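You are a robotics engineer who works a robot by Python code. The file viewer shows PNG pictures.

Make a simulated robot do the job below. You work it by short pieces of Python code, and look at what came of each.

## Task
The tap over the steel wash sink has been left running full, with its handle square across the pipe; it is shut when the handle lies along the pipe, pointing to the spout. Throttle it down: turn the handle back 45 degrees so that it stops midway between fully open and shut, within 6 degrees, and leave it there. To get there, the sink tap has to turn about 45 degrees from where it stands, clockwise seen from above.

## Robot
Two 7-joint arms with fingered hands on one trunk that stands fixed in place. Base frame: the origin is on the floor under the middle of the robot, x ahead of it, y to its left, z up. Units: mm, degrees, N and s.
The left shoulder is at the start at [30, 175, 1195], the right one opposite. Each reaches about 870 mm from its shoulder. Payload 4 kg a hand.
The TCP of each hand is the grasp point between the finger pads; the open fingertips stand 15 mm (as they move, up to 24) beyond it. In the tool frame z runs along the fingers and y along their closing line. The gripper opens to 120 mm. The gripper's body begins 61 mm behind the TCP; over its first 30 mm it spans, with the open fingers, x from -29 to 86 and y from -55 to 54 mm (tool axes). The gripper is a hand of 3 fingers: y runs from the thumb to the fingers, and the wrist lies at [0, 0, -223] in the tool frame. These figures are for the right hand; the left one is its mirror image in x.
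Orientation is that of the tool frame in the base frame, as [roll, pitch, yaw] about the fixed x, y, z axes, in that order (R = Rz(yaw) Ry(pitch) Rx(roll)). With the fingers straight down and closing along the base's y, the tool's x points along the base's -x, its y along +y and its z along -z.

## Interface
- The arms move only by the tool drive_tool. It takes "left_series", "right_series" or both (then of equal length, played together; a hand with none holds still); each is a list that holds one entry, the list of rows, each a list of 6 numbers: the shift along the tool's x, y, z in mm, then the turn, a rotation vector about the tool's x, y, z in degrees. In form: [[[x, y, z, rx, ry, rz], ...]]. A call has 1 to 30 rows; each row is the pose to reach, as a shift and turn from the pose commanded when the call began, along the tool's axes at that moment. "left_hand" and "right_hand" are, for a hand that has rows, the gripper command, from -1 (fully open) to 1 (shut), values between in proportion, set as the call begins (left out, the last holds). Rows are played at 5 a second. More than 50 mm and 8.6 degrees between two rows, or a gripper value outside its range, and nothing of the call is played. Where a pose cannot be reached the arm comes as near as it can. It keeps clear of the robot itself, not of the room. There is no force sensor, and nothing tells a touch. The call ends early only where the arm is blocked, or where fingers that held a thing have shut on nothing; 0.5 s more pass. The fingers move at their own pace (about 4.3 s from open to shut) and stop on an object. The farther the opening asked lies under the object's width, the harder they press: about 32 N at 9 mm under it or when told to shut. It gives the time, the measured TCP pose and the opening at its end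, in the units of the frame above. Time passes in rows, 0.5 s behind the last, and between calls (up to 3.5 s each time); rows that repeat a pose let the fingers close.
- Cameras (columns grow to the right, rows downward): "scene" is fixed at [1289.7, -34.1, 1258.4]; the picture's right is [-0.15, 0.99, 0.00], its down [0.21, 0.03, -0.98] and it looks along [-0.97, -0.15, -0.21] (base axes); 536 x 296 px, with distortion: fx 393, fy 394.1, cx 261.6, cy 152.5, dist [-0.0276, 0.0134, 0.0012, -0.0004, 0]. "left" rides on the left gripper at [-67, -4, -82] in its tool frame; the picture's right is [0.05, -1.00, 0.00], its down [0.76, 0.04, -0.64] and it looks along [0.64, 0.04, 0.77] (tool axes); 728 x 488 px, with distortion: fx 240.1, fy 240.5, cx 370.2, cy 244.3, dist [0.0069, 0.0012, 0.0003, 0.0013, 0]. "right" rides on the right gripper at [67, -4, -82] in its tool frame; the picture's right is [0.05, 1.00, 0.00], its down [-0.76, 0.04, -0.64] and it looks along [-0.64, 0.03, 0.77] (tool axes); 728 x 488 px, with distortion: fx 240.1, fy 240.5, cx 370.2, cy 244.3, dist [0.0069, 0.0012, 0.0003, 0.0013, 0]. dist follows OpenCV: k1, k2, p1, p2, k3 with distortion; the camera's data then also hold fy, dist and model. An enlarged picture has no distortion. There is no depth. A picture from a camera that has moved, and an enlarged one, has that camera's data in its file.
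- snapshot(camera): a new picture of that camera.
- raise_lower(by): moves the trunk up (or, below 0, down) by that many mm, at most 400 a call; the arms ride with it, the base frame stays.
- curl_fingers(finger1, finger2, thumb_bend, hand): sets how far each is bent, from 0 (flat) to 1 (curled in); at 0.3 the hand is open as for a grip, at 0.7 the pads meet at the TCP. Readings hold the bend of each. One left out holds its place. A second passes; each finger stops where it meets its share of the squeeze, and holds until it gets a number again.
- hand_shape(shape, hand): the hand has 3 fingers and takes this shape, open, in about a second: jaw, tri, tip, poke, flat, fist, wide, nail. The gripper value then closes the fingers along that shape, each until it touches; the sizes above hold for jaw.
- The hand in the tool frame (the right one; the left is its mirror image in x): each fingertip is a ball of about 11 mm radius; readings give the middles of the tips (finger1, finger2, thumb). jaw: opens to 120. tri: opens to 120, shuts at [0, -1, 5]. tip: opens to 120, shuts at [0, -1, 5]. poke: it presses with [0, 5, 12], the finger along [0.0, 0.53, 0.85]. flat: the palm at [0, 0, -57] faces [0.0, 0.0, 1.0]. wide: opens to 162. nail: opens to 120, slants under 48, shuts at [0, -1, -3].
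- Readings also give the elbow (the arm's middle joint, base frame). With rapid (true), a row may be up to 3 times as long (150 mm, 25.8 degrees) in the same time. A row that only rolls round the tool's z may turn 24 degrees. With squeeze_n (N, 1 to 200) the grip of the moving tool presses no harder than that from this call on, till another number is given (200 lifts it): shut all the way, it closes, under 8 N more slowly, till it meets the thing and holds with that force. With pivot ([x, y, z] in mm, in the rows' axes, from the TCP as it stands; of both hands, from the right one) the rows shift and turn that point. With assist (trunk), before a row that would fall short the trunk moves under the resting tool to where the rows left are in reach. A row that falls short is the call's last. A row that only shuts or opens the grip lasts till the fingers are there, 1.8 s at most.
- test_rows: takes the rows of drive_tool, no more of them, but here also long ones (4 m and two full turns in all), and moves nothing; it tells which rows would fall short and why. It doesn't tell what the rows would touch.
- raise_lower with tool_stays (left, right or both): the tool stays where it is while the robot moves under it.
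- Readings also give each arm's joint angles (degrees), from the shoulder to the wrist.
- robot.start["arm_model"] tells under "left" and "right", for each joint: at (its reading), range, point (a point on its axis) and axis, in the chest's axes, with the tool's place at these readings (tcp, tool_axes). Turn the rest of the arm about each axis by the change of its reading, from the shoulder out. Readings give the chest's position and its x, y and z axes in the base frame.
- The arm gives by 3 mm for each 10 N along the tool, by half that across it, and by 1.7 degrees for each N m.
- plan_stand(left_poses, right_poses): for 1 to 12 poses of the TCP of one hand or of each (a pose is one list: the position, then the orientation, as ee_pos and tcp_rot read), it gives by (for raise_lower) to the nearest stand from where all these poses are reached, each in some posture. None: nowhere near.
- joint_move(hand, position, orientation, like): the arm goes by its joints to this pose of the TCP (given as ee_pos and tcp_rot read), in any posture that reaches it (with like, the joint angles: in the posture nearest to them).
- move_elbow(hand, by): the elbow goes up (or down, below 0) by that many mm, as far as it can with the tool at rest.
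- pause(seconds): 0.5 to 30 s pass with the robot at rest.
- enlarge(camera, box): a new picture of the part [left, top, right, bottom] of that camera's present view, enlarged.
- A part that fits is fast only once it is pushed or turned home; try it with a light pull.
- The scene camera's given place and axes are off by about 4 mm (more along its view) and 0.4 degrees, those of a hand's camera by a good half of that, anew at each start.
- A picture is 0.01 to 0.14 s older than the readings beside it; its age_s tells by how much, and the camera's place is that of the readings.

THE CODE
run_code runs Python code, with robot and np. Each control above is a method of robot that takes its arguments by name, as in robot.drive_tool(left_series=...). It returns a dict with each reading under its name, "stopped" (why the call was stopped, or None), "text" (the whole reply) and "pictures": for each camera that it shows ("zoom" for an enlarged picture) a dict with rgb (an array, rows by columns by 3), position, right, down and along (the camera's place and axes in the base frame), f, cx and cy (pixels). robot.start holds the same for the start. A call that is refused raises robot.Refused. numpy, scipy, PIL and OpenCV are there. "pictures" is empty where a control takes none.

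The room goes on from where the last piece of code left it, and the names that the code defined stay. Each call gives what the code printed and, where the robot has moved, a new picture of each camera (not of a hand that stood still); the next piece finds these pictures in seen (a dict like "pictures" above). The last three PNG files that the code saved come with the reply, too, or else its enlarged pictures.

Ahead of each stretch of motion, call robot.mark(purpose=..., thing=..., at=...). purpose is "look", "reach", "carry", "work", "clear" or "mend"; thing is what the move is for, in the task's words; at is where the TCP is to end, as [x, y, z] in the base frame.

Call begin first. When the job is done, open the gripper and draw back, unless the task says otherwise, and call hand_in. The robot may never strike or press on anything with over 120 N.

Request:
begin()

```text
The code runs in /workdir/runs/start0.
time: 0.0
left_ee_pos: [446.2, 43.1, 1231.4]
left_tcp_rot: [-180.0, 0.0, 180.0]
left_opening: 119.9
left_shape: jaw
left_bend: [0.3, 0.3, 0.3]
left_fingertips: [[-14.7, 71.7, 4.7], [14.3, 70.4, 4.7], [-0.3, -72.7, 3.9]]
left_joint angles: [-29.9, 24.5, -3.7, 89.2, -16.9, 76.1, 121.8]
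left_elbow: [178.3, 193.2, 1492.4]
right_ee_pos: [406.9, -293.7, 1203.9]
right_tcp_rot: [179.9, 0.0, 180.0]
right_opening: 119.8
right_shape: jaw
right_bend: [0.3, 0.3, 0.3]
right_fingertips: [[15.0, 70.2, 4.7], [-15.1, 70.4, 5.2], [0.4, -72.5, 2.7]]
right_joint angles: [3.9, 7.0, -1.1, 102.3, -21.1, 70.2, -87.8]
right_elbow: [105.5, -290.5, 1499.7]
trunk travel left (down, up): [-257.0, 283.0]
chest position: [0.9, 0.2, 1194.9]
chest axes: [[1.0, -0.0002, -0.0003], [0.0002, 1.0, 0.0], [0.0003, 0.0, 1.0]]
at 0 s; pictures: scene, right, left
```

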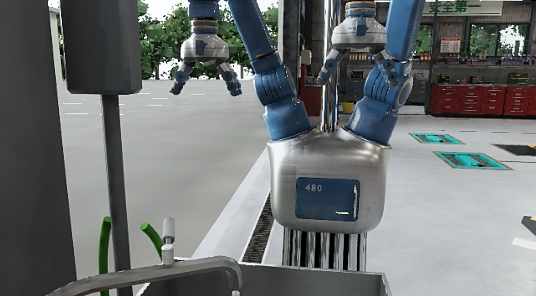

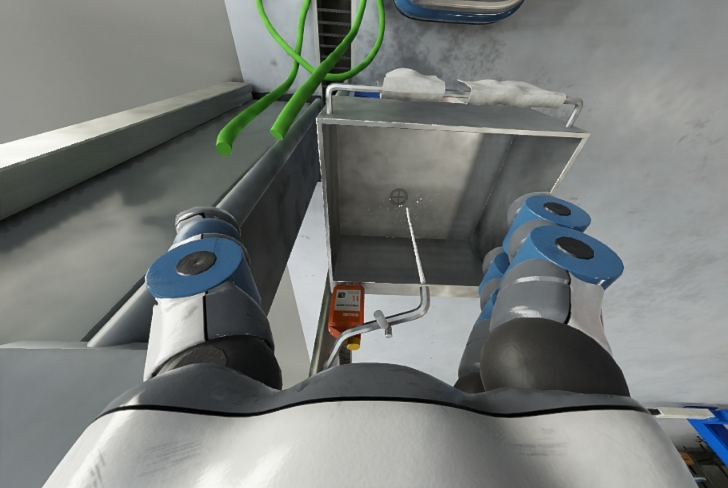

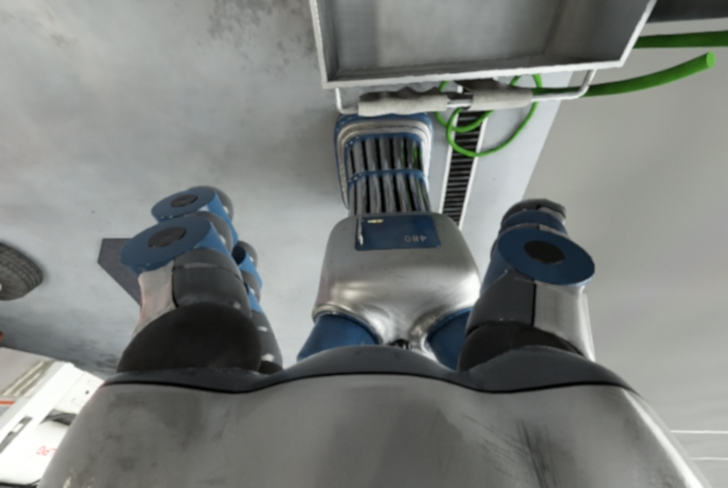

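```python
import json
from PIL import Image
print({k:(v if k not in('pictures','text') else None) for k,v in robot.start.items()})
for c,p in robot.start['pictures'].items():
    print(c,{k:v for k,v in p.items() if k!='rgb'})
z1=robot.enlarge(camera='scene',box=[120,200,260,296])
z2=robot.enlarge(camera='right',box=[320,270,440,370])
for z in (z1,z2):
    print({k:v for k,v in z['pictures']['zoom'].items() if k!='rgb'}, z['pictures']['zoom']['rgb'].shape)
```

```text
{'stopped': None, 'text': None, 'time': 0.0, 'left_ee_pos': [446.2, 43.1, 1231.4], 'left_tcp_rot': [-180.0, 0.0, 180.0], 'left_opening': 119.9, 'left_shape': 'jaw', 'left_bend': [0.3, 0.3, 0.3], 'left_fingertips': [[-14.7, 71.7, 4.7], [14.3, 70.4, 4.7], [-0.3, -72.7, 3.9]], 'left_joint angles': [-29.9, 24.5, -3.7, 89.2, -16.9, 76.1, 121.8], 'left_elbow': [178.3, 193.2, 1492.4], 'right_ee_pos': [406.9, -293.7, 1203.9], 'right_tcp_rot': [179.9, 0.0, 180.0], 'right_opening': 119.8, 'right_shape': 'jaw', 'right_bend': [0.3, 0.3, 0.3], 'right_fingertips': [[15.0, 70.2, 4.7], [-15.1, 70.4, 5.2], [0.4, -72.5, 2.7]], 'right_joint angles': [3.9, 7.0, -1.1, 102.3, -21.1, 70.2, -87.8], 'right_elbow': [105.5, -290.5, 1499.7], 'trunk travel left (down, up)': [-257.0, 283.0], 'chest position': [0.9, 0.2, 1194.9], 'chest axes': [[1.0, -0.0002, -0.0003], [0.0002, 1.0, 0.0], [0.0003, 0.0, 1.0]], 'pictures': None, 'arm_model': {'left': {'at': [-29.87, 24.47, -3.74, 89.2, -16.86, 76.12, 121.8], 'range': [[-129.0, 129.0], [-84.0, 118.0], [-147.0, 147.0], [2.0, 147.0], [-164.0, 164.0], [-115.0, 115.0], [-172.0, 172.0]], 'point': [[29.7, 120.2, -150.1], [29.6, 175.0, 0.2], [65.4, 186.8, 92.6], [178.6, 195.9, 299.2], [272.2, 150.1, 309.2], [444.5, 43.2, 259.2], [444.6, 43.2, 189.2]], 'axis': [[-0.0003, 0.3429, 0.9394], [0.4982,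 0.8146, -0.2972], [-0.3589, -0.1183, -0.9259], [0.4456, 0.8499, -0.2813], [-0.8251, 0.5119, 0.2393], [0.5273, 0.8497, 0.0003], [-0.0007, 0.0001, 1.0]], 'slides': [False, False, False, False, False, False, False], 'tcp': [444.7, 43.2, 36.6], 'tool_axes': [[-1.0, 0.0003, -0.0007], [0.0003, 1.0, 0.0], [0.0007, -0.0001, -1.0]]}, 'right': {'at': [3.85, 6.98, -1.06, 102.31, -21.13, 70.23, -87.75], 'range': [[-129.0, 129.0], [-84.0, 118.0], [-147.0, 147.0], [2.0, 147.0], [-164.0, 164.0], [-115.0, 115.0], [-172.0, 172.0]], 'point': [[29.7, -120.1, -150.1], [29.6, -175.0, 0.2], [41.7, -209.7, 93.0], [105.5, -292.2, 304.4], [209.8, -301.1, 302.8], [406.2, -293.4, 232.2], [406.3, -293.4, 162.2]], 'axis': [[0.0003, 0.3429, -0.9394], [0.0671, 0.9373, 0.3421], [0.121, -0.348, 0.9297], [0.0854, 0.9367, 0.3395], [0.9405, 0.0368, -0.338], [-0.039, 0.9992, 0.0003], [0.0003, 0.0003, -1.0]], 'slides': [False, False, False, False, False, False, False], 'tcp': [406.3, -293.3, 9.6], 'tool_axes': [[-1.0, 0.0002, -0.0003], [0.0002, 1.0, 0.0003], [0.0003, 0.0003, -1.0]]}}}
scene {'position': array([1289.7,  -34.1, 1258.4]), 'right': array([-0.151 ,  0.9885,  0.    ]), 'down': array([ 0.209 ,  0.0319, -0.9774]), 'along': array([-0.9662, -0.1476, -0.2114]), 'f': 393.0, 'cx': 261.6, 'cy': 152.5, 'fy': 394.1, 'dist': array([-0.0276,  0.0134,  0.0012, -0.0004,  0.    ]), 'model': 'radial', 'age_s': 0.046}
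right {'position': array([ 339.3, -296.1, 1286.9]), 'right': array([-0.0536,  0.9986, -0.001 ]), 'down': array([0.7646, 0.0417, 0.6431]), 'along': array([ 0.6423,  0.0338, -0.7657]), 'f': 240.1, 'cx': 370.2, 'cy': 244.3, 'fy': 240.5, 'dist': array([0.0069, 0.0012, 0.0003, 0.0013, 0.    ]), 'model': 'radial', 'age_s': 0.05}
left {'position': array([ 514. ,   38.9, 1312.5]), 'right': array([-5.460e-02, -9.985e-01, -4.000e-04]), 'down': array([-0.764 ,  0.0415,  0.6438]), 'along': array([-0.6429,  0.0355, -0.7651]), 'f': 240.1, 'cx': 370.2, 'cy': 244.3, 'fy': 240.5, 'dist': array([0.0069, 0.0012, 0.0003, 0.0013, 0.    ]), 'model': 'radial', 'age_s': 0.035}
{'position': array([1289.7,  -34.1, 1258.4]), 'right': array([-0.151 ,  0.9885,  0.    ]), 'down': array([ 0.209 ,  0.0319, -0.9774]), 'along': array([-0.9662, -0.1476, -0.2114]), 'f': 1196.8, 'cx': 487.0, 'cy': -144.3, 'age_s': 0.046} (294, 536, 3)
{'position': array([ 339.3, -296.1, 1286.9]), 'right': array([-0.0536,  0.9986, -0.001 ]), 'down': array([0.7646, 0.0417, 0.6431]), 'along': array([ 0.6423,  0.0338, -0.7657]), 'f': 1169.6, 'cx': 316.6, 'cy': -124.7, 'age_s': 0.05} (485, 728, 3)
at 0 s; pictures: 002_zoom.png, 003_zoom.png
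```

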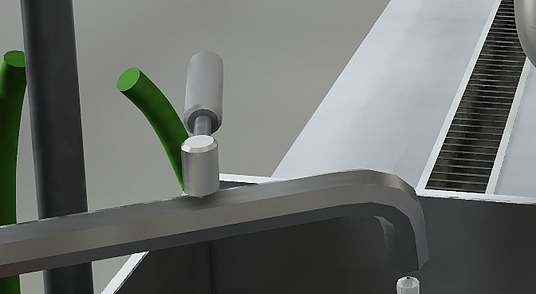

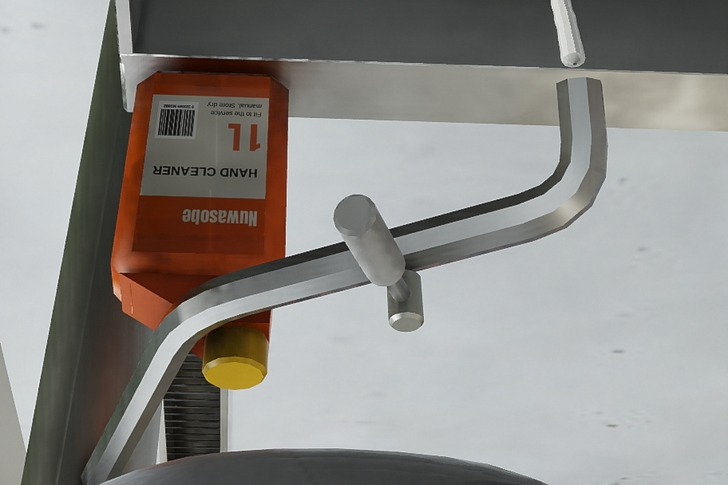

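```python
Z1=z1['pictures']['zoom'];Z2=z2['pictures']['zoom']
def ray(p,u,v):
    import cv2
    if 'dist' in p:
        K=np.array([[p['f'],0,p['cx']],[0,p['fy'],p['cy']],[0,0,1.]])
        x,y=cv2.undistortPoints(np.array([[[u,v]]],float),K,np.array(p['dist'])).ravel()
    else:
        x=(u-p['cx'])/p['f'];y=(v-p['cy'])/p['f']
    d=p['along']+x*p['right']+y*p['down']
    return np.array(p['position'],float),d/np.linalg.norm(d)
def tri(*rs):
    A=np.zeros((3,3));b=np.zeros(3)
    for o,d in rs:
        M=np.eye(3)-np.outer(d,d);A+=M;b+=M@o
    X=np.linalg.solve(A,b)
    return X,[round(float(np.linalg.norm(np.cross(X-o,d))),1) for o,d in rs]
def proj(p,X):
    q=np.array(X,float)-p['position']
    x=q@p['right']/(q@p['along']);y=q@p['down']/(q@p['along'])
    if 'dist' in p:
        k1,k2,p1,p2,k3=p['dist'];r2=x*x+y*y;s=1+k1*r2+k2*r2*r2
        x,y=x*s+2*p1*x*y+p2*(r2+2*x*x),y*s+p1*(r2+2*y*y)+2*p2*x*y
    return np.array([p['cx']+p['f']*x,p['cy']+p.get('fy',p['f'])*y]).T
def atz(r,z):
    o,d=r;return o+d*(z-o[2])/d[2]
np.set_printoptions(precision=1,suppress=True)
print('hub top',tri(ray(Z1,199.5,143),ray(Z2,406,322)))
print('grip start',tri(ray(Z1,203,120),ray(Z2,387,268)))
print('grip end',tri(ray(Z1,206,66),ray(Z2,354.5,215)))
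print('spout',tri(ray(Z1,407,266),ray(Z2,580,86)))
z3=robot.enlarge(camera='scene',box=[140,212,200,272])
z4=robot.enlarge(camera='right',box=[360,300,410,345])
Z3=z3['pictures']['zoom'];Z4=z4['pictures']['zoom']
Image.fromarray(Z3['rgb']).resize((Z3['rgb'].shape[1]*2,Z3['rgb'].shape[0]*2),Image.LANCZOS).save('a.png')
Image.fromarray(Z4['rgb']).save('b.png')
print(Z3['rgb'].shape,Z4['rgb'].shape,Z3['f'],Z4['f'])
```

```text
hub top (array([ 819.2, -233.4, 1019.6]), [2.4, 2.4])
grip start (array([ 785.3, -245.1, 1014.3]), [2.8, 2.8])
grip end (array([ 737.1, -262.5, 1021.1]), [2.7, 2.7])
spout (array([ 759.6, -153. ,  931.5]), [2.5, 2.5])
(294, 536, 3) (485, 728, 3) 1916.3 2602.4
at 0 s; pictures: a.png, b.png
```

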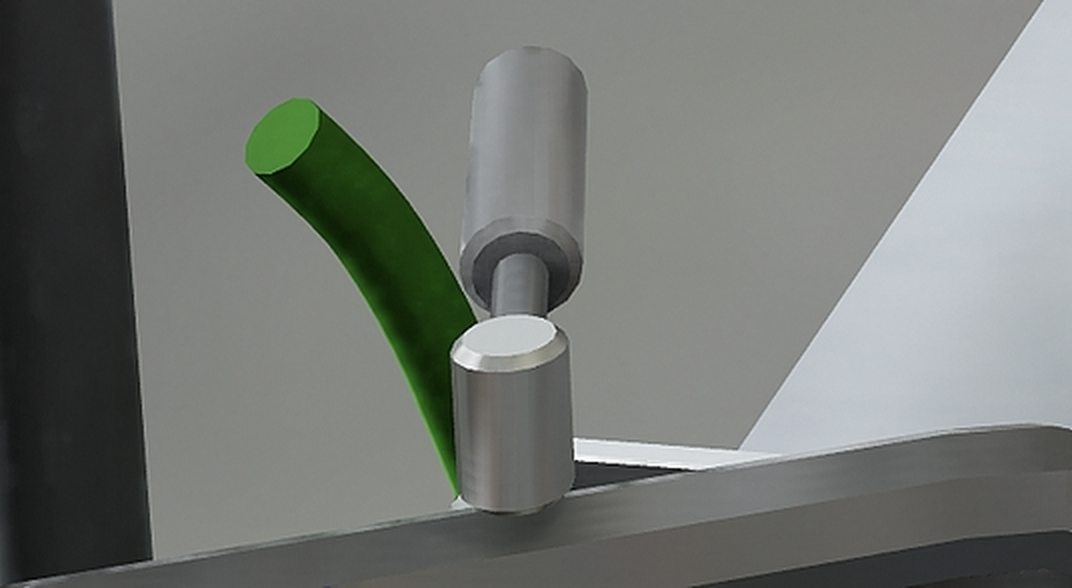

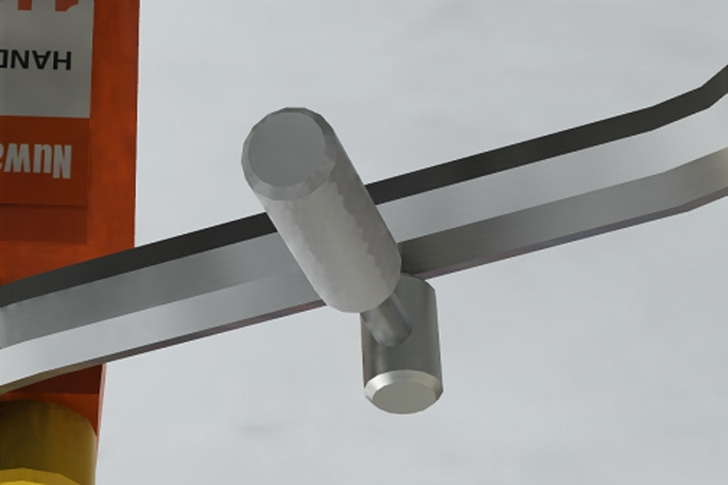

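```python
print('hub top',tri(ray(Z3,509/2,336/2),ray(Z4,403,398)))
print('hub base',tri(ray(Z3,516/2,490/2),ray(Z4,398,293)))
print('rod at hub', atz(ray(Z4,394,335),1010))
print('grip start',tri(ray(Z3,521/2,273/2),ray(Z4,366,278)))
print('grip end',tri(ray(Z3,531/2,97/2),ray(Z4,286,149)))
for z in (975,985,995):
    a=atz(ray(Z4,0,336),z);b=atz(ray(Z4,660,162),z)
    c=atz(ray(Z1,0,249),z);d=atz(ray(Z1,330,196),z)
    print(z,a,b,np.degrees(np.arctan2(*(b-a)[1::-1])),c,d,np.degrees(np.arctan2(*(d-c)[1::-1])))
for z in (1005,1010,1015):
    a=atz(ray(Z4,394,335),z);b=atz(ray(Z4,286,149),z)
    c=atz(ray(Z3,521/2,273/2),z);d=atz(ray(Z3,531/2,97/2),z)
    print(z,a,b,np.degrees(np.arctan2(*(b-a)[1::-1])),c,d,np.degrees(np.arctan2(*(d-c)[1::-1])))
S=robot.snapshot(camera='scene')['pictures']['scene']
Image.fromarray(S['rgb']).resize((1608,888),Image.LANCZOS).save('a.png')
z5=robot.enlarge(camera='right',box=[200,60,620,400])
z6=robot.enlarge(camera='scene',box=[0,170,260,296])
Image.fromarray(z5['pictures']['zoom']['rgb']).save('b.png')
Image.fromarray(z6['pictures']['zoom']['rgb']).resize((1072,588),Image.LANCZOS).save('c.png')
```

```text
hub top (array([ 819.8, -233.4, 1020.6]), [2.4, 2.4])
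hub base (array([ 820.2, -233.2,  997.5]), [2.6, 2.6])
rod at hub [ 813.1 -233.  1010. ]
grip start (array([ 787.6, -244.1, 1014.4]), [3.1, 3.1])
grip end (array([ 736.7, -262.9, 1020.5]), [2.6, 2.6])
975 [ 878.3 -313.3  975. ] [ 802.9 -176.6  975. ] 118.87782476633112 [ 844.8 -321.1  975. ] [ 776.  -189.4  975. ] 117.59983352387465
985 [ 861.  -312.8  985. ] [ 788.  -180.4  985. ] 118.87782476633107 [ 860.5 -311.   985. ] [ 794.1 -184.   985. ] 117.59983352387465
995 [ 843.7 -312.2  995. ] [ 773.1 -184.3  995. ] 118.87782476633112 [ 876.2 -300.8  995. ] [ 812.2 -178.5  995. ] 117.59983352387465
1005 [ 821.6 -231.9 1005. ] [ 758.  -258.5 1005. ] -157.26565163193848 [ 767.3 -255.9 1005. ] [ 699.6 -281.1 1005. ] -159.58121013732048
1010 [ 813.1 -233.  1010. ] [ 750.5 -259.2 1010. ] -157.26565163193843 [ 777.6 -251.5 1010. ] [ 711.2 -276.2 1010. ] -159.58121013732043
1015 [ 804.5 -234.1 1015. ] [ 743.1 -259.9 1015. ] -157.2656516319385 [ 787.9 -247.1 1015. ] [ 722.9 -271.3 1015. ] -159.5812101373205
at 0 s; pictures: a.png, b.png, c.png
```

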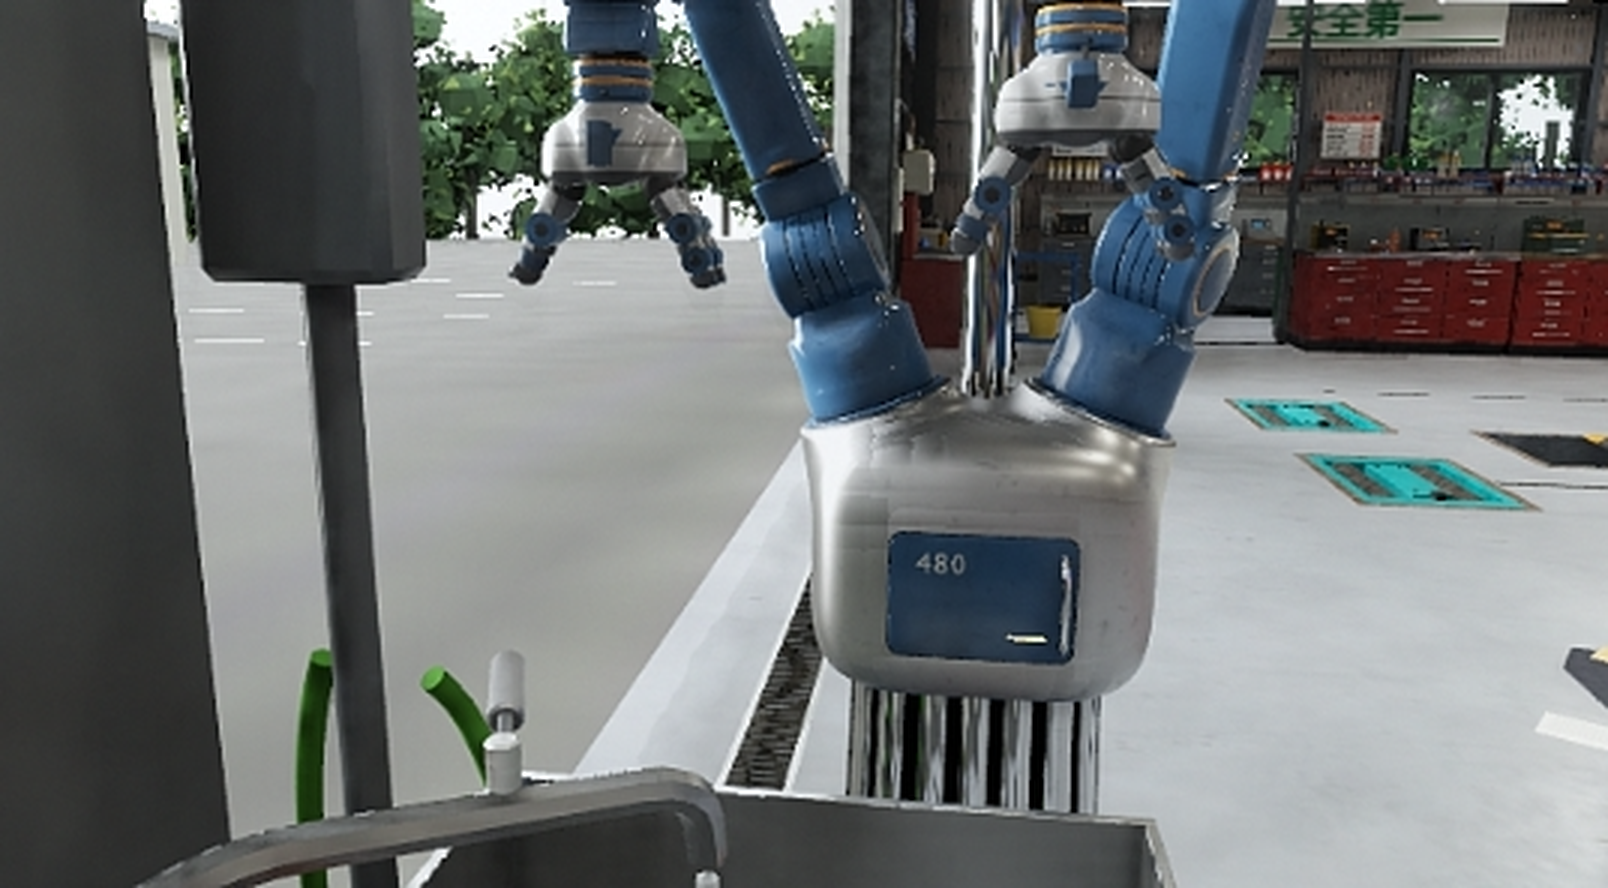

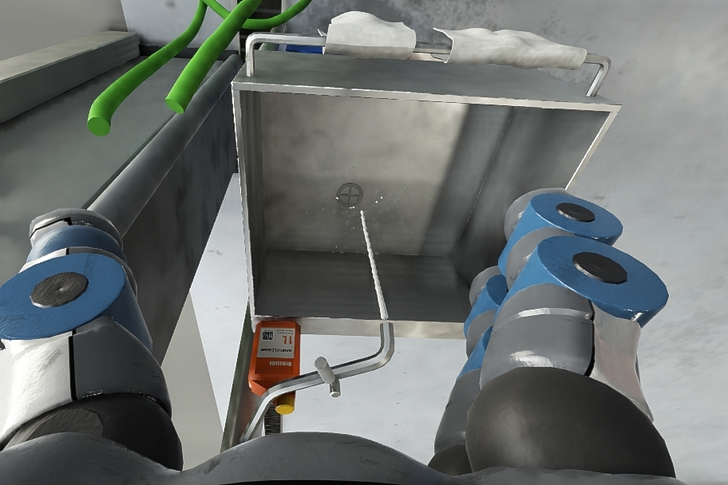

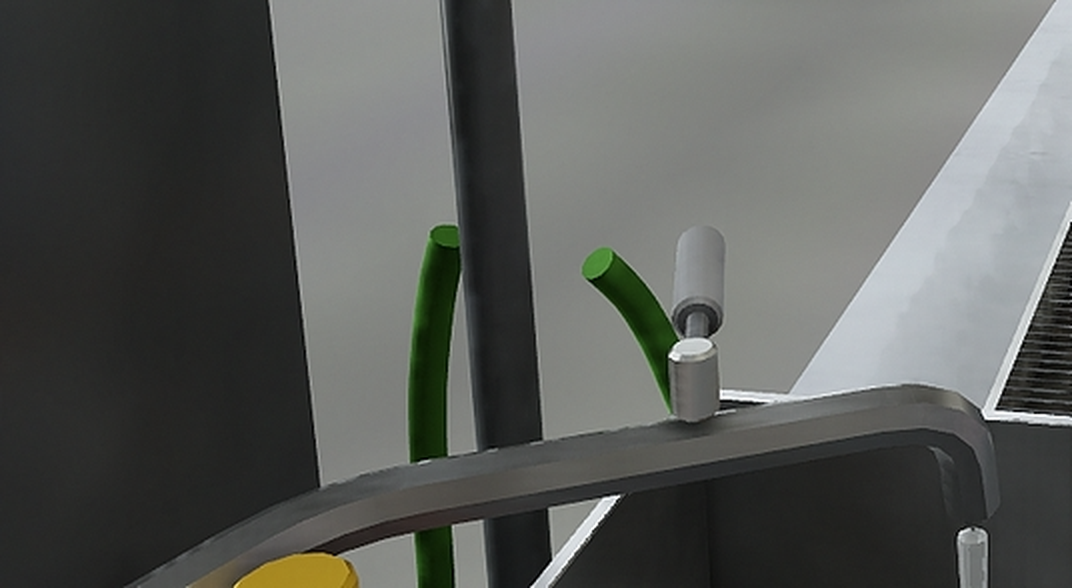

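```python
from scipy.spatial.transform import Rotation as Rot, Slerp
def Rz(a): return Rot.from_euler('z',a,degrees=True).as_matrix()
def toolR(az,t):
    # az: azimuth of lever (hub -> end); t: tilt of the fingers from straight down toward the hub
    e=-np.array([np.cos(np.radians(az)),np.sin(np.radians(az)),0]);t=np.radians(t)
    z=e*np.sin(t)+np.array([0,0,-np.cos(t)]); x=-e*np.cos(t)+np.array([0,0,-np.sin(t)])
    return np.column_stack([x,np.cross(z,x),z])
def rows_from(p0,R0,poses):
    return [[*map(float,R0.T@(p-p0)),*map(float,Rot.from_matrix(R0.T@R).as_rotvec(degrees=True))] for p,R in poses]
def ease(n): 
    s=np.arange(1,n+1)/n; return 0.5-0.5*np.cos(np.pi*s)
def line(p0,R0,p1,R1,n):
    sl=Slerp([0,1],Rot.from_matrix([R0,R1]))
    return [(p0+(p1-p0)*s,sl(min(s,1)).as_matrix()) for s in ease(n)]
cp=np.array(robot.start['right_ee_pos']);cR=Rot.from_euler('xyz',robot.start['right_tcp_rot'],degrees=True).as_matrix()
hub=np.array([820,-232.5,0]);az=200.
G=hub+70*np.array([np.cos(np.radians(az)),np.sin(np.radians(az)),0])+[0,0,1020]
for t in (32,35,38):
    RG=toolR(az,t)
    pre=G+Rz(az)@np.array([22,0,55])
    poses=[(pre,RG),(G,RG)]+[(hub+Rz(-a)@(G-hub),Rz(-a)@RG) for a in (15,30,45,50)]
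    r=robot.test_rows(right_series=[rows_from(cp,cR,poses)])
    print(t,pre,G,r['text'])
S0=robot.start['pictures']['scene'];R0p=robot.start['pictures']['right']
print('hose1',tri(ray(S0,107,219),ray(R0p,224,149)),'hose2',tri(ray(S0,144,226),ray(R0p,277,134)))
```

```text
32 [ 733.5 -264.  1075. ] [ 754.2 -256.4 1020. ] every row is in reach
right fingertips at the last pose, as now bent (base frame): [[786.0, -132.0, 1008.0], [808.0, -145.0, 1024.0], [725.0, -261.0, 1018.0]]
35 [ 733.5 -264.  1075. ] [ 754.2 -256.4 1020. ] every row is in reach
right fingertips at the last pose, as now bent (base frame): [[786.0, -132.0, 1008.0], [807.0, -144.0, 1025.0], [725.0, -261.0, 1018.0]]
38 [ 733.5 -264.  1075. ] [ 754.2 -256.4 1020. ] every row is in reach
right fingertips at the last pose, as now bent (base frame): [[787.0, -133.0, 1007.0], [807.0, -144.0, 1026.0], [725.0, -261.0, 1018.0]]
hose1 (array([ 481. , -522.9,  906.1]), [5.8, 5.8]) hose2 (array([ 459.4, -441.9,  886.1]), [4.7, 4.7])
at 0 s; pictures: scene
```

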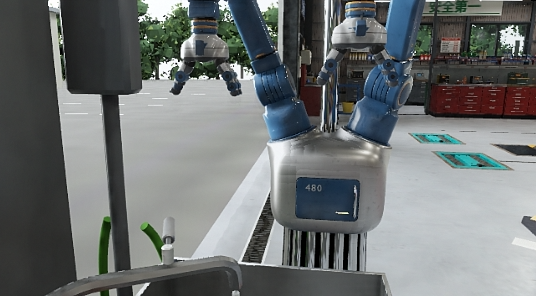

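```python
T=34
RG=toolR(az,T)
def go(poses,**kw):
    global cp,cR
    r=robot.drive_tool(right_series=[rows_from(cp,cR,poses)],**kw)
    cp,cR=poses[-1][0].copy(),poses[-1][1].copy()
    print('stopped:',r['stopped']);print(r['text'])
    print('cmd',cp,Rot.from_matrix(cR).as_euler('xyz',degrees=True))
    return r
poses=line(cp,cR,pre,RG,15)
print(robot.test_rows(right_series=[rows_from(cp,cR,poses)])['text'])
robot.mark(purpose='reach',thing='sink tap handle',at=[float(v) for v in G])
r1=go(poses,right_hand=0.15)
```

```text
every row is in reach
right fingertips at the last pose, as now bent (base frame): [[700.0, -201.0, 1063.0], [724.0, -193.0, 1080.0], [760.0, -331.0, 1073.0]]
stopped: None
time: 3.5
left_ee_pos: [446.4, 42.8, 1231.7]
left_tcp_rot: [-180.0, 0.0, 180.0]
left_opening: 119.9
left_shape: jaw
left_bend: [0.3, 0.3, 0.3]
left_fingertips: [[-14.7, 71.7, 4.7], [14.3, 70.4, 4.7], [-0.3, -72.7, 3.9]]
left_joint angles: [-29.9, 24.5, -3.7, 89.1, -16.8, 76.2, 121.8]
left_elbow: [178.3, 193.2, 1492.4]
right_ee_pos: [733.8, -265.1, 1075.1]
right_tcp_rot: [-179.9, 33.9, -159.7]
right_opening: 51.6
right_shape: jaw
right_bend: [0.54, 0.54, 0.53]
right_fingertips: [[14.9, 35.5, 3.7], [-14.9, 35.2, 3.5], [0.9, -36.8, 3.3]]
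right_joint angles: [15.0, 54.8, 12.0, 53.2, -15.5, 40.8, -117.9]
right_elbow: [312.2, -295.5, 1327.1]
right joints allow a turn about the tool's z of: [320.0, -70.0]
trunk travel left (down, up): [-257.0, 283.0]
chest position: [1.0, -0.0, 1194.9]
chest axes: [[1.0, -0.0002, -0.0004], [0.0002, 1.0, 0.0002], [0.0004, -0.0002, 1.0]]
cmd [ 733.5 -264.  1075. ] [-180.   34. -160.]
at 4 s; pictures: scene, right
```

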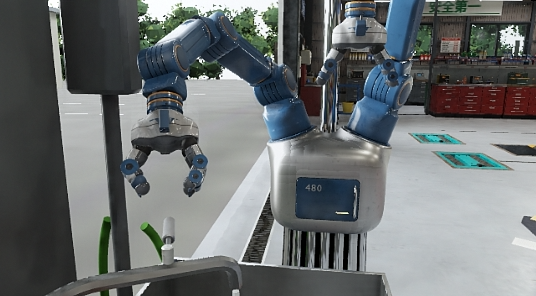

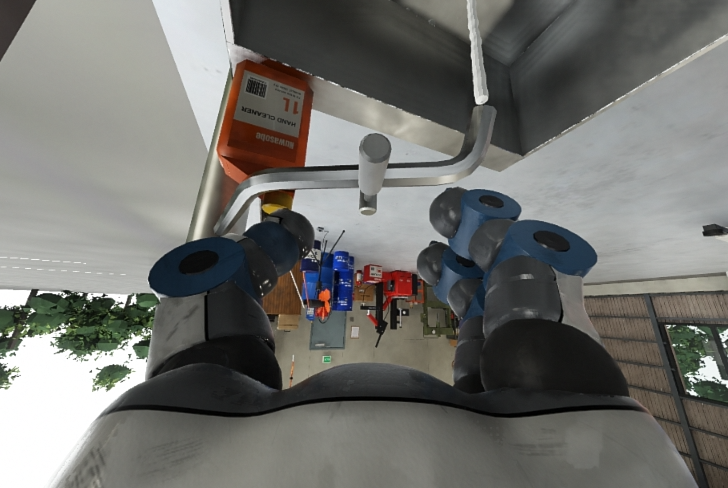

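```python
Z7=robot.enlarge(camera='right',box=[320,120,430,225])['pictures']['zoom']
Z8=robot.enlarge(camera='right',box=[200,60,520,260])['pictures']['zoom']
Z9=robot.enlarge(camera='scene',box=[110,150,230,280])['pictures']['zoom']
for n,Z in (('a',Z7),('b',Z8),('c',Z9)):
    im=Image.fromarray(Z['rgb']);im.resize((im.width*2,im.height*2),Image.LANCZOS).save(n+'.png')
    print({k:v for k,v in Z.items() if k!='rgb'})
```

```text
{'position': array([ 639.3, -302.8, 1105.2]), 'right': array([-0.4,  0.9, -0. ]), 'down': array([0.2, 0.1, 1. ]), 'along': array([ 0.9,  0.4, -0.3]), 'f': 1113.3, 'cx': 341.9, 'cy': 574.6, 'age_s': 0.038}
{'position': array([ 639.3, -302.8, 1105.2]), 'right': array([-0.4,  0.9, -0. ]), 'down': array([0.2, 0.1, 1. ]), 'along': array([ 0.9,  0.4, -0.3]), 'f': 547.9, 'cx': 387.8, 'cy': 433.9, 'age_s': 0.038}
{'position': array([1289.7,  -34.1, 1258.4]), 'right': array([-0.2,  1. ,  0. ]), 'down': array([ 0.2,  0. , -1. ]), 'along': array([-1. , -0.1, -0.2]), 'f': 885.3, 'cx': 475.0, 'cy': 5.8, 'age_s': 0.034}
at 4 s; pictures: a.png, b.png, c.png
```

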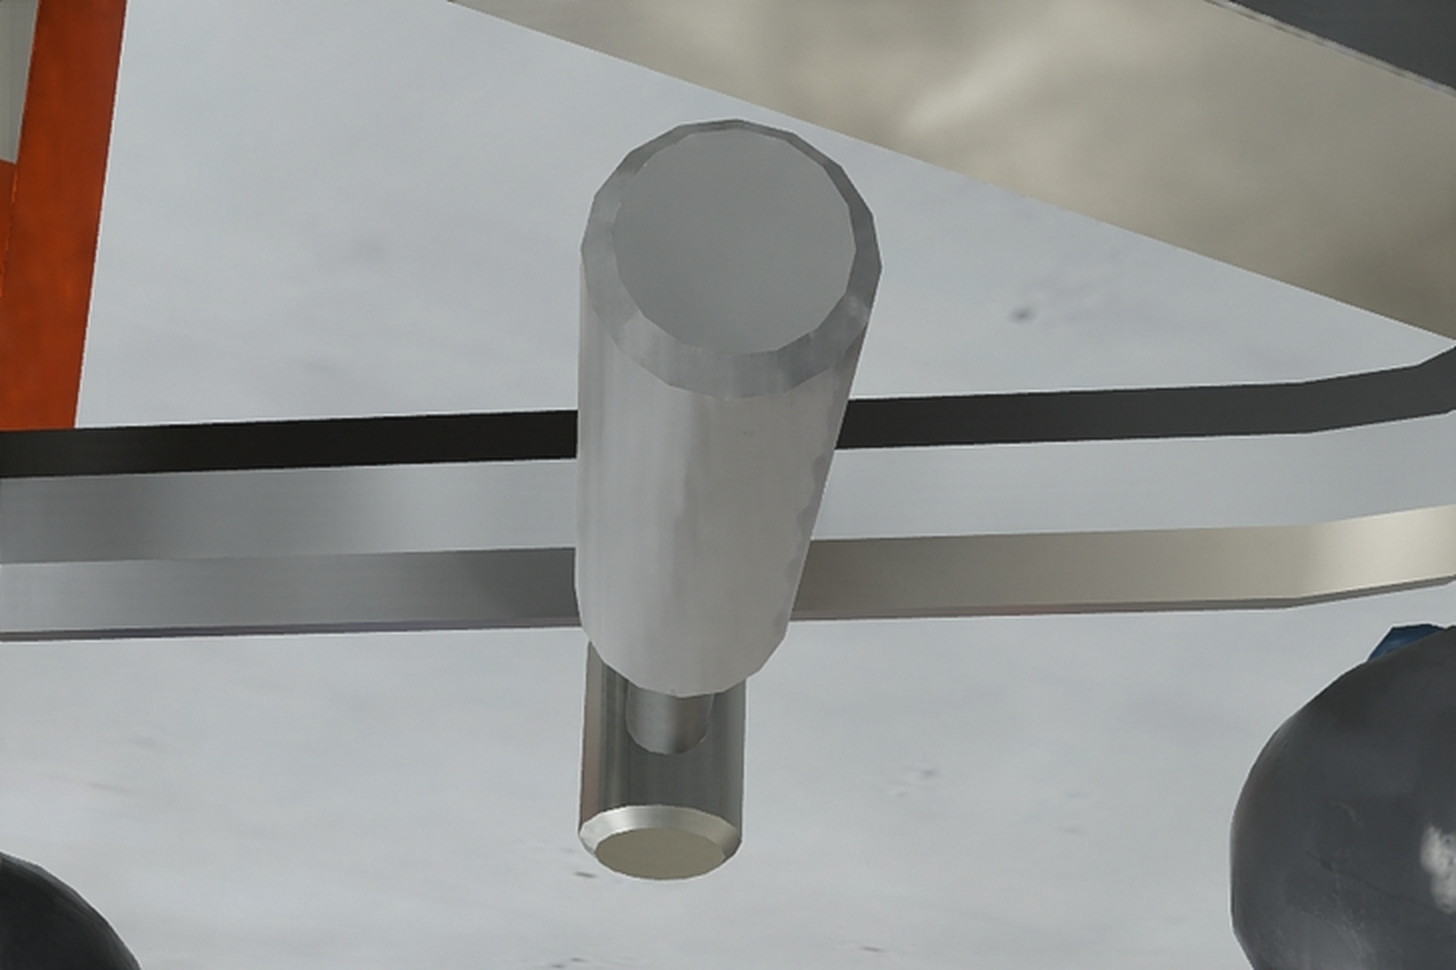

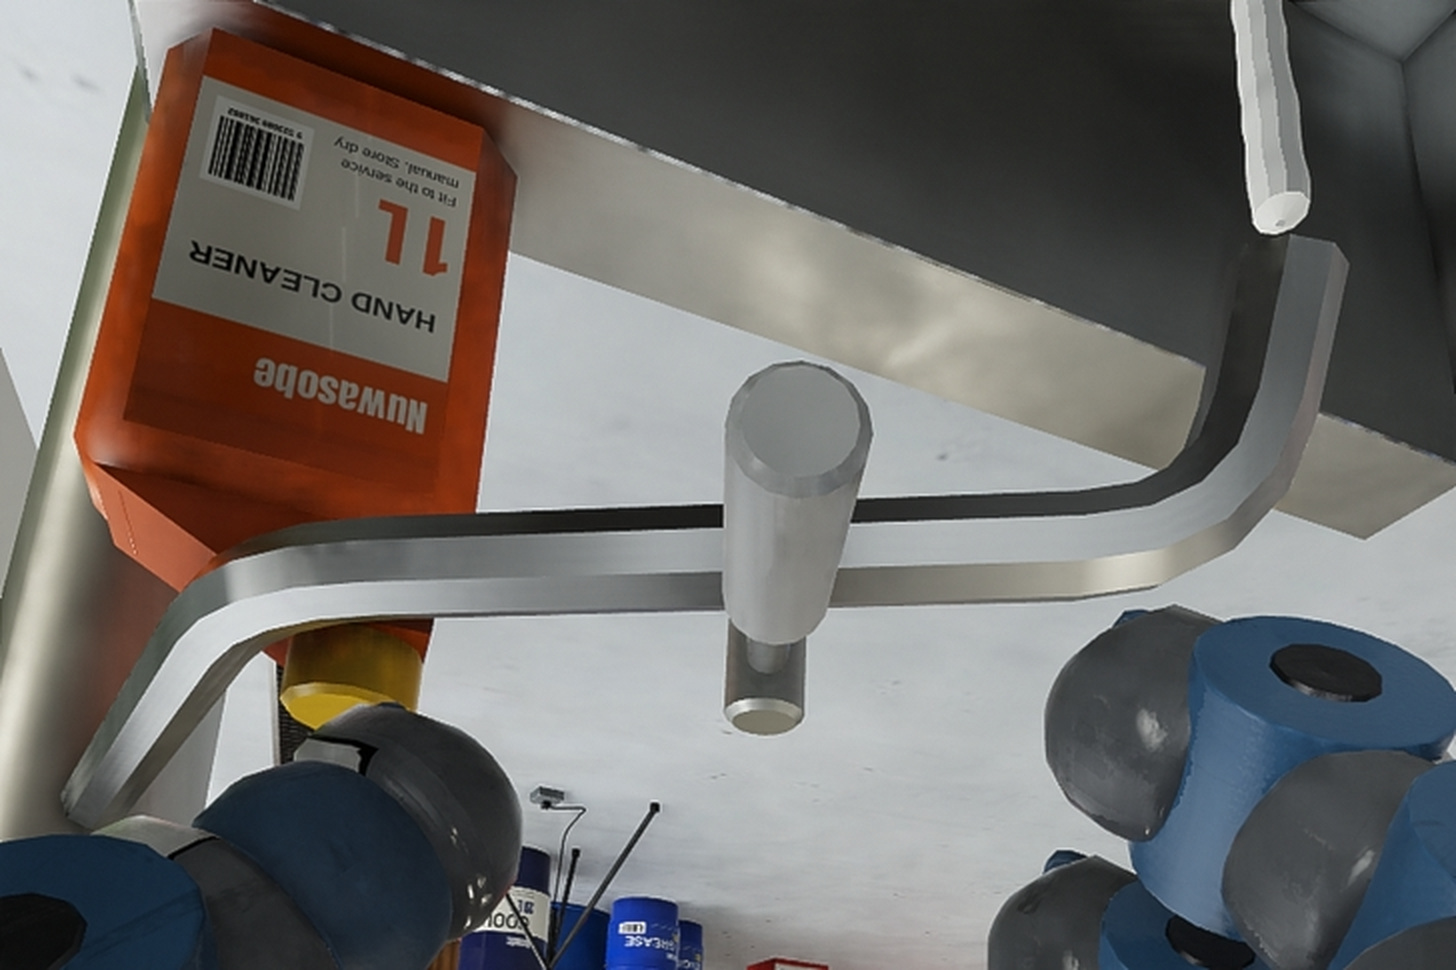

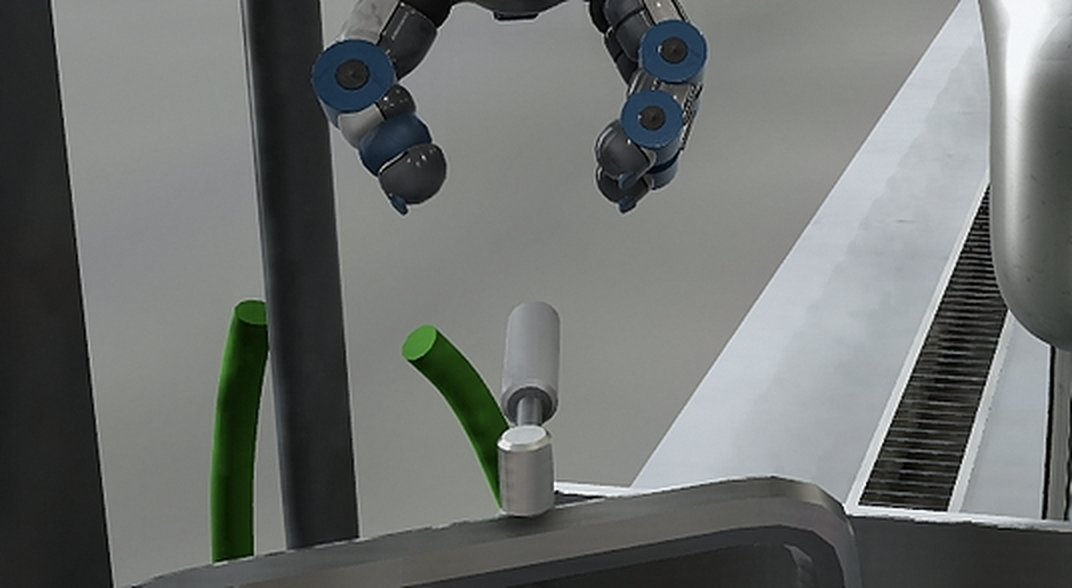

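```python
from scipy.optimize import least_squares
obs={'hub':[('s',Z3,509/2,336/2),('r',Z4,403,398),('r',Z7,660/2,853/2)],
     'end':[('r',Z4,286,148),('r',Z7,734/2,240/2),('s',Z3,532/2,93/2)],
     'water':[('s',Z1,408,278),('r',Z2,573,63),('r',Z8,1281/2,222/2)]}
for k,o in obs.items(): print(k,tri(*[ray(p,u,v) for c,p,u,v in o]))
Rm=Rot.from_euler('xyz',r1['right_tcp_rot'],degrees=True).as_matrix();pm=np.array(r1['right_ee_pos'])
tips=[pm+Rm@np.array(t) for t in r1['right_fingertips']]
for t in tips: print(t,2*proj(Z9,t),2*proj(Z8,t))
known=[(tips[2],'s',Z9,413/2,173/2),(tips[1],'s',Z9,628/2,152/2),(tips[0],'r',Z8,1158/2,722/2),(tips[2],'r',Z8,412/2,820/2)]
def corr(p,d):
    B=np.column_stack([p['right'],p['down'],p['along']]);q=dict(p)
    q['position']=p['position']+B@d[:3];B2=B@Rot.from_rotvec(d[3:],degrees=True).as_matrix()
    q['right'],q['down'],q['along']=B2.T;return q
def rres(p,u,v,X):
    o,d=ray(p,u,v);return np.cross(X-o,d)
def res(x):
    D={'s':x[:6],'r':x[6:12]}
    r=[x[:6]/[4,4,6,.4,.4,.4],x[6:12]/[2.3,2.3,3,.23,.23,.23]]
    for i,(k,o) in enumerate(obs.items()):
        for c,p,u,v in o: r.append(rres(corr(p,D[c]),u,v,x[12+3*i:15+3*i])/(0.4 if p is Z7 or p is Z8 else 0.8))
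    for X,c,p,u,v in known: r.append(rres(corr(p,D[c]),u,v,X)/1.0)
    return np.concatenate(r)
x0=np.concatenate([np.zeros(12)]+[tri(*[ray(p,u,v) for c,p,u,v in o])[0] for o in obs.values()])
s=least_squares(res,x0);x=s.x
DS,DR=x[:6],x[6:12];H=x[12:15];E=x[15:18];W=x[18:21]
print(np.round(DS,2).tolist(),np.round(DR,2).tolist(),H,E,W,s.cost)
azf=lambda v:np.degrees(np.arctan2(v[1],v[0]))%360
print('lever az',azf(E-H),np.linalg.norm((E-H)[:2]),'spout az',azf(W-H))
# pipe as the cut of two view planes
def plane(p,a,b):
    o,d1=ray(p,*a);_,d2=ray(p,*b);n=np.cross(d1,d2);return o,n/np.linalg.norm(n)
o1,n1=plane(corr(Z7,DR),(0,535.5/2),(650,495/2));o2,n2=plane(corr(Z1,DS),(60,242),(290,202))
d=np.cross(n1,n2);d/=np.linalg.norm(d);d*=np.sign(d[1]);print('pipe',azf(d),np.degrees(np.arcsin(d[2])))
P=np.linalg.solve(np.array([n1,n2,d]),[n1@o1,n2@o2,d@H]);print(P)
```

```text
hub (array([ 819.5, -233.2, 1020.5]), [2.6, 2.1, 0.5])
end (array([ 736.4, -262.6, 1021.1]), [2.5, 0.8, 2.8])
water (array([ 757.1, -154.1,  922.6]), [1.6, 2.8, 2.2])
[ 711.9 -235.4 1063.7] [635.7 189.3] [1161.8  728. ]
[ 735.1 -227.1 1080.5] [635.2 164.1] [1082.7  960.3]
[ 747.6 -299.3 1071.9] [420.2 189.5] [390.6 816.1]
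[1.24, 2.03, -1.96, -0.17, 0.13, -0.34] [-0.89, 0.34, -2.82, -0.03, 0.03, 0.05] [ 824.8 -231.3 1018.2] [ 740.3 -261.1 1017.9] [ 760.1 -151.1  919.6] 4.049050451923843
lever az 199.44686451577516 89.58151646823502 spout az 128.89292950408986
pipe 119.32373433295646 0.14747740302395948
[ 823.9 -231.7  981. ]
at 4 s; pictures: none, as the robot has not moved
```

```python
hub=np.array([822.5,-232.0,0]);az=199.5
G=hub+68*np.array([np.cos(np.radians(az)),np.sin(np.radians(az)),0])+[0,0,1019]
RG=toolR(az,T)
robot.mark(purpose='reach',thing='sink tap handle',at=[float(v) for v in G])
r2=go(line(cp,cR,G,RG,6),right_hand=0.33)
if r2['stopped'] is None and np.linalg.norm(np.array(r2['right_ee_pos'])-G)<4:
    r3=go([(G,RG)],right_hand=1.0,squeeze_n=20)
```

```text
stopped: None
time: 5.2
left_ee_pos: [446.5, 43.0, 1231.6]
left_tcp_rot: [-180.0, 0.0, 180.0]
left_opening: 119.9
left_shape: jaw
left_bend: [0.3, 0.3, 0.3]
left_fingertips: [[-14.7, 71.7, 4.7], [14.3, 70.4, 4.7], [-0.3, -72.7, 3.9]]
left_joint angles: [-29.9, 24.5, -3.7, 89.1, -16.8, 76.2, 121.8]
left_elbow: [178.3, 193.2, 1492.4]
right_ee_pos: [758.6, -254.4, 1019.3]
right_tcp_rot: [-179.8, 33.7, -160.1]
right_opening: 40.1
right_shape: jaw
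right_bend: [0.57, 0.57, 0.56]
right_fingertips: [[15.0, 29.8, 4.8], [-15.3, 29.7, 4.5], [-0.2, -32.6, 3.8]]
right_joint angles: [14.2, 65.6, 11.8, 41.9, -16.0, 41.0, -118.8]
right_elbow: [340.1, -276.3, 1268.0]
right joints allow a turn about the tool's z of: [320.0, -60.0]
trunk travel left (down, up): [-257.0, 283.0]
chest position: [1.1, 0.2, 1194.9]
chest axes: [[1.0, -0.0001, -0.0005], [0.0001, 1.0, 0.0], [0.0005, 0.0, 1.0]]
cmd [ 758.4 -254.7 1019. ] [-180.    34.  -160.5]
stopped: None
time: 7.4
left_ee_pos: [446.7, 43.1, 1231.5]
left_tcp_rot: [-180.0, 0.0, 180.0]
left_opening: 119.9
left_shape: jaw
left_bend: [0.3, 0.3, 0.3]
left_fingertips: [[-14.7, 71.7, 4.7], [14.3, 70.4, 4.7], [-0.3, -72.7, 3.9]]
left_joint angles: [-29.9, 24.5, -3.7, 89.1, -16.8, 76.2, 121.8]
left_elbow: [178.3, 193.2, 1492.4]
right_ee_pos: [758.9, -254.3, 1018.8]
right_tcp_rot: [-179.9, 33.8, -160.2]
right_opening: 10.4
right_shape: jaw
right_bend: [0.72, 0.73, 0.66]
right_fingertips: [[15.6, 14.8, 4.3], [-17.5, 13.7, 3.8], [0.3, -17.6, 2.8]]
right_joint angles: [14.3, 65.7, 11.8, 41.9, -16.0, 40.9, -118.8]
right_elbow: [342.0, -279.9, 1270.4]
right joints allow a turn about the tool's z of: [320.0, -60.0]
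trunk travel left (down, up): [-257.0, 283.0]
chest position: [1.3, 0.3, 1194.9]
chest axes: [[1.0, -0.0001, -0.0007], [0.0001, 1.0, -0.0001], [0.0007, 0.0001, 1.0]]
cmd [ 758.4 -254.7 1019. ] [-180.    34.  -160.5]
at 7 s; pictures: scene, right
```

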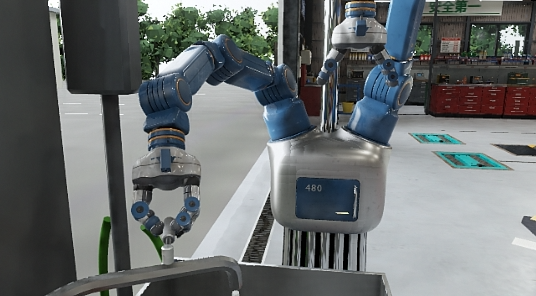

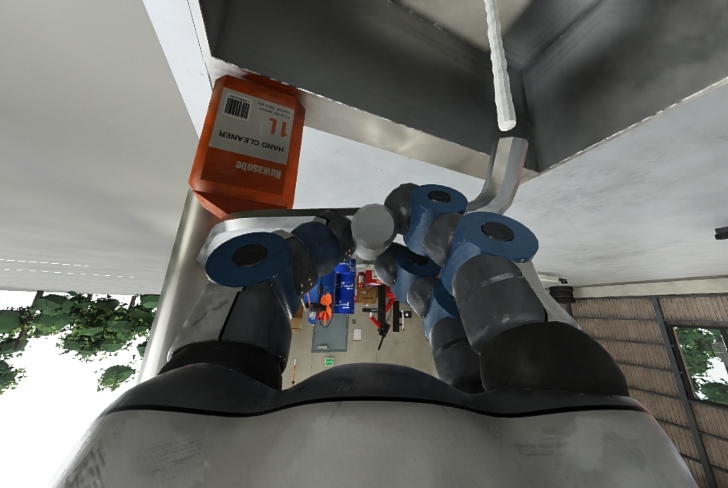

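```python
Za=robot.enlarge(camera='right',box=[320,170,430,280])['pictures']['zoom']
Zb=robot.enlarge(camera='scene',box=[140,205,250,275])['pictures']['zoom']
A=44.5
poses=[(hub+Rz(-A*s)@(G-hub),Rz(-A*s)@RG) for s in ease(13)]
robot.mark(purpose='work',thing='sink tap handle',at=[float(v) for v in poses[-1][0]])
r4=go(poses)
Zc=robot.enlarge(camera='right',box=[320,170,430,280])['pictures']['zoom']
Zd=robot.enlarge(camera='scene',box=[140,205,250,275])['pictures']['zoom']
Image.fromarray(np.hstack([Za['rgb'],Zc['rgb']])).save('a.png')
for n,Z in (('b',Zb),('c',Zd)):
    im=Image.fromarray(Z['rgb']);im.resize((im.width*2,im.height*2),Image.LANCZOS).save(n+'.png')
```

```text
stopped: None
time: 10.2
left_ee_pos: [446.2, 42.9, 1231.7]
left_tcp_rot: [-180.0, 0.0, 180.0]
left_opening: 119.9
left_shape: jaw
left_bend: [0.3, 0.3, 0.3]
left_fingertips: [[-14.7, 71.7, 4.7], [14.3, 70.4, 4.7], [-0.3, -72.7, 3.9]]
left_joint angles: [-29.9, 24.5, -3.7, 89.1, -16.8, 76.2, 121.8]
left_elbow: [178.3, 193.2, 1492.4]
right_ee_pos: [761.5, -204.0, 1017.9]
right_tcp_rot: [179.8, 34.1, 154.8]
right_opening: 11.1
right_shape: jaw
right_bend: [0.73, 0.73, 0.65]
right_fingertips: [[16.4, 14.2, 3.8], [-14.7, 13.2, 3.6], [0.3, -17.6, 2.8]]
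right_joint angles: [-11.8, 70.3, -26.1, 45.4, -18.0, 37.9, -50.1]
right_elbow: [350.3, -154.5, 1288.2]
right joints allow a turn about the tool's z of: [250.0, -130.0]
trunk travel left (down, up): [-257.0, 283.0]
chest position: [0.8, 0.2, 1194.9]
chest axes: [[1.0, -0.0001, -0.0002], [0.0001, 1.0, 0.0], [0.0002, 0.0, 1.0]]
cmd [ 760.9 -203.3 1019. ] [180.  34. 155.]
at 11 s; pictures: scene, right, a.png, b.png, c.png
```

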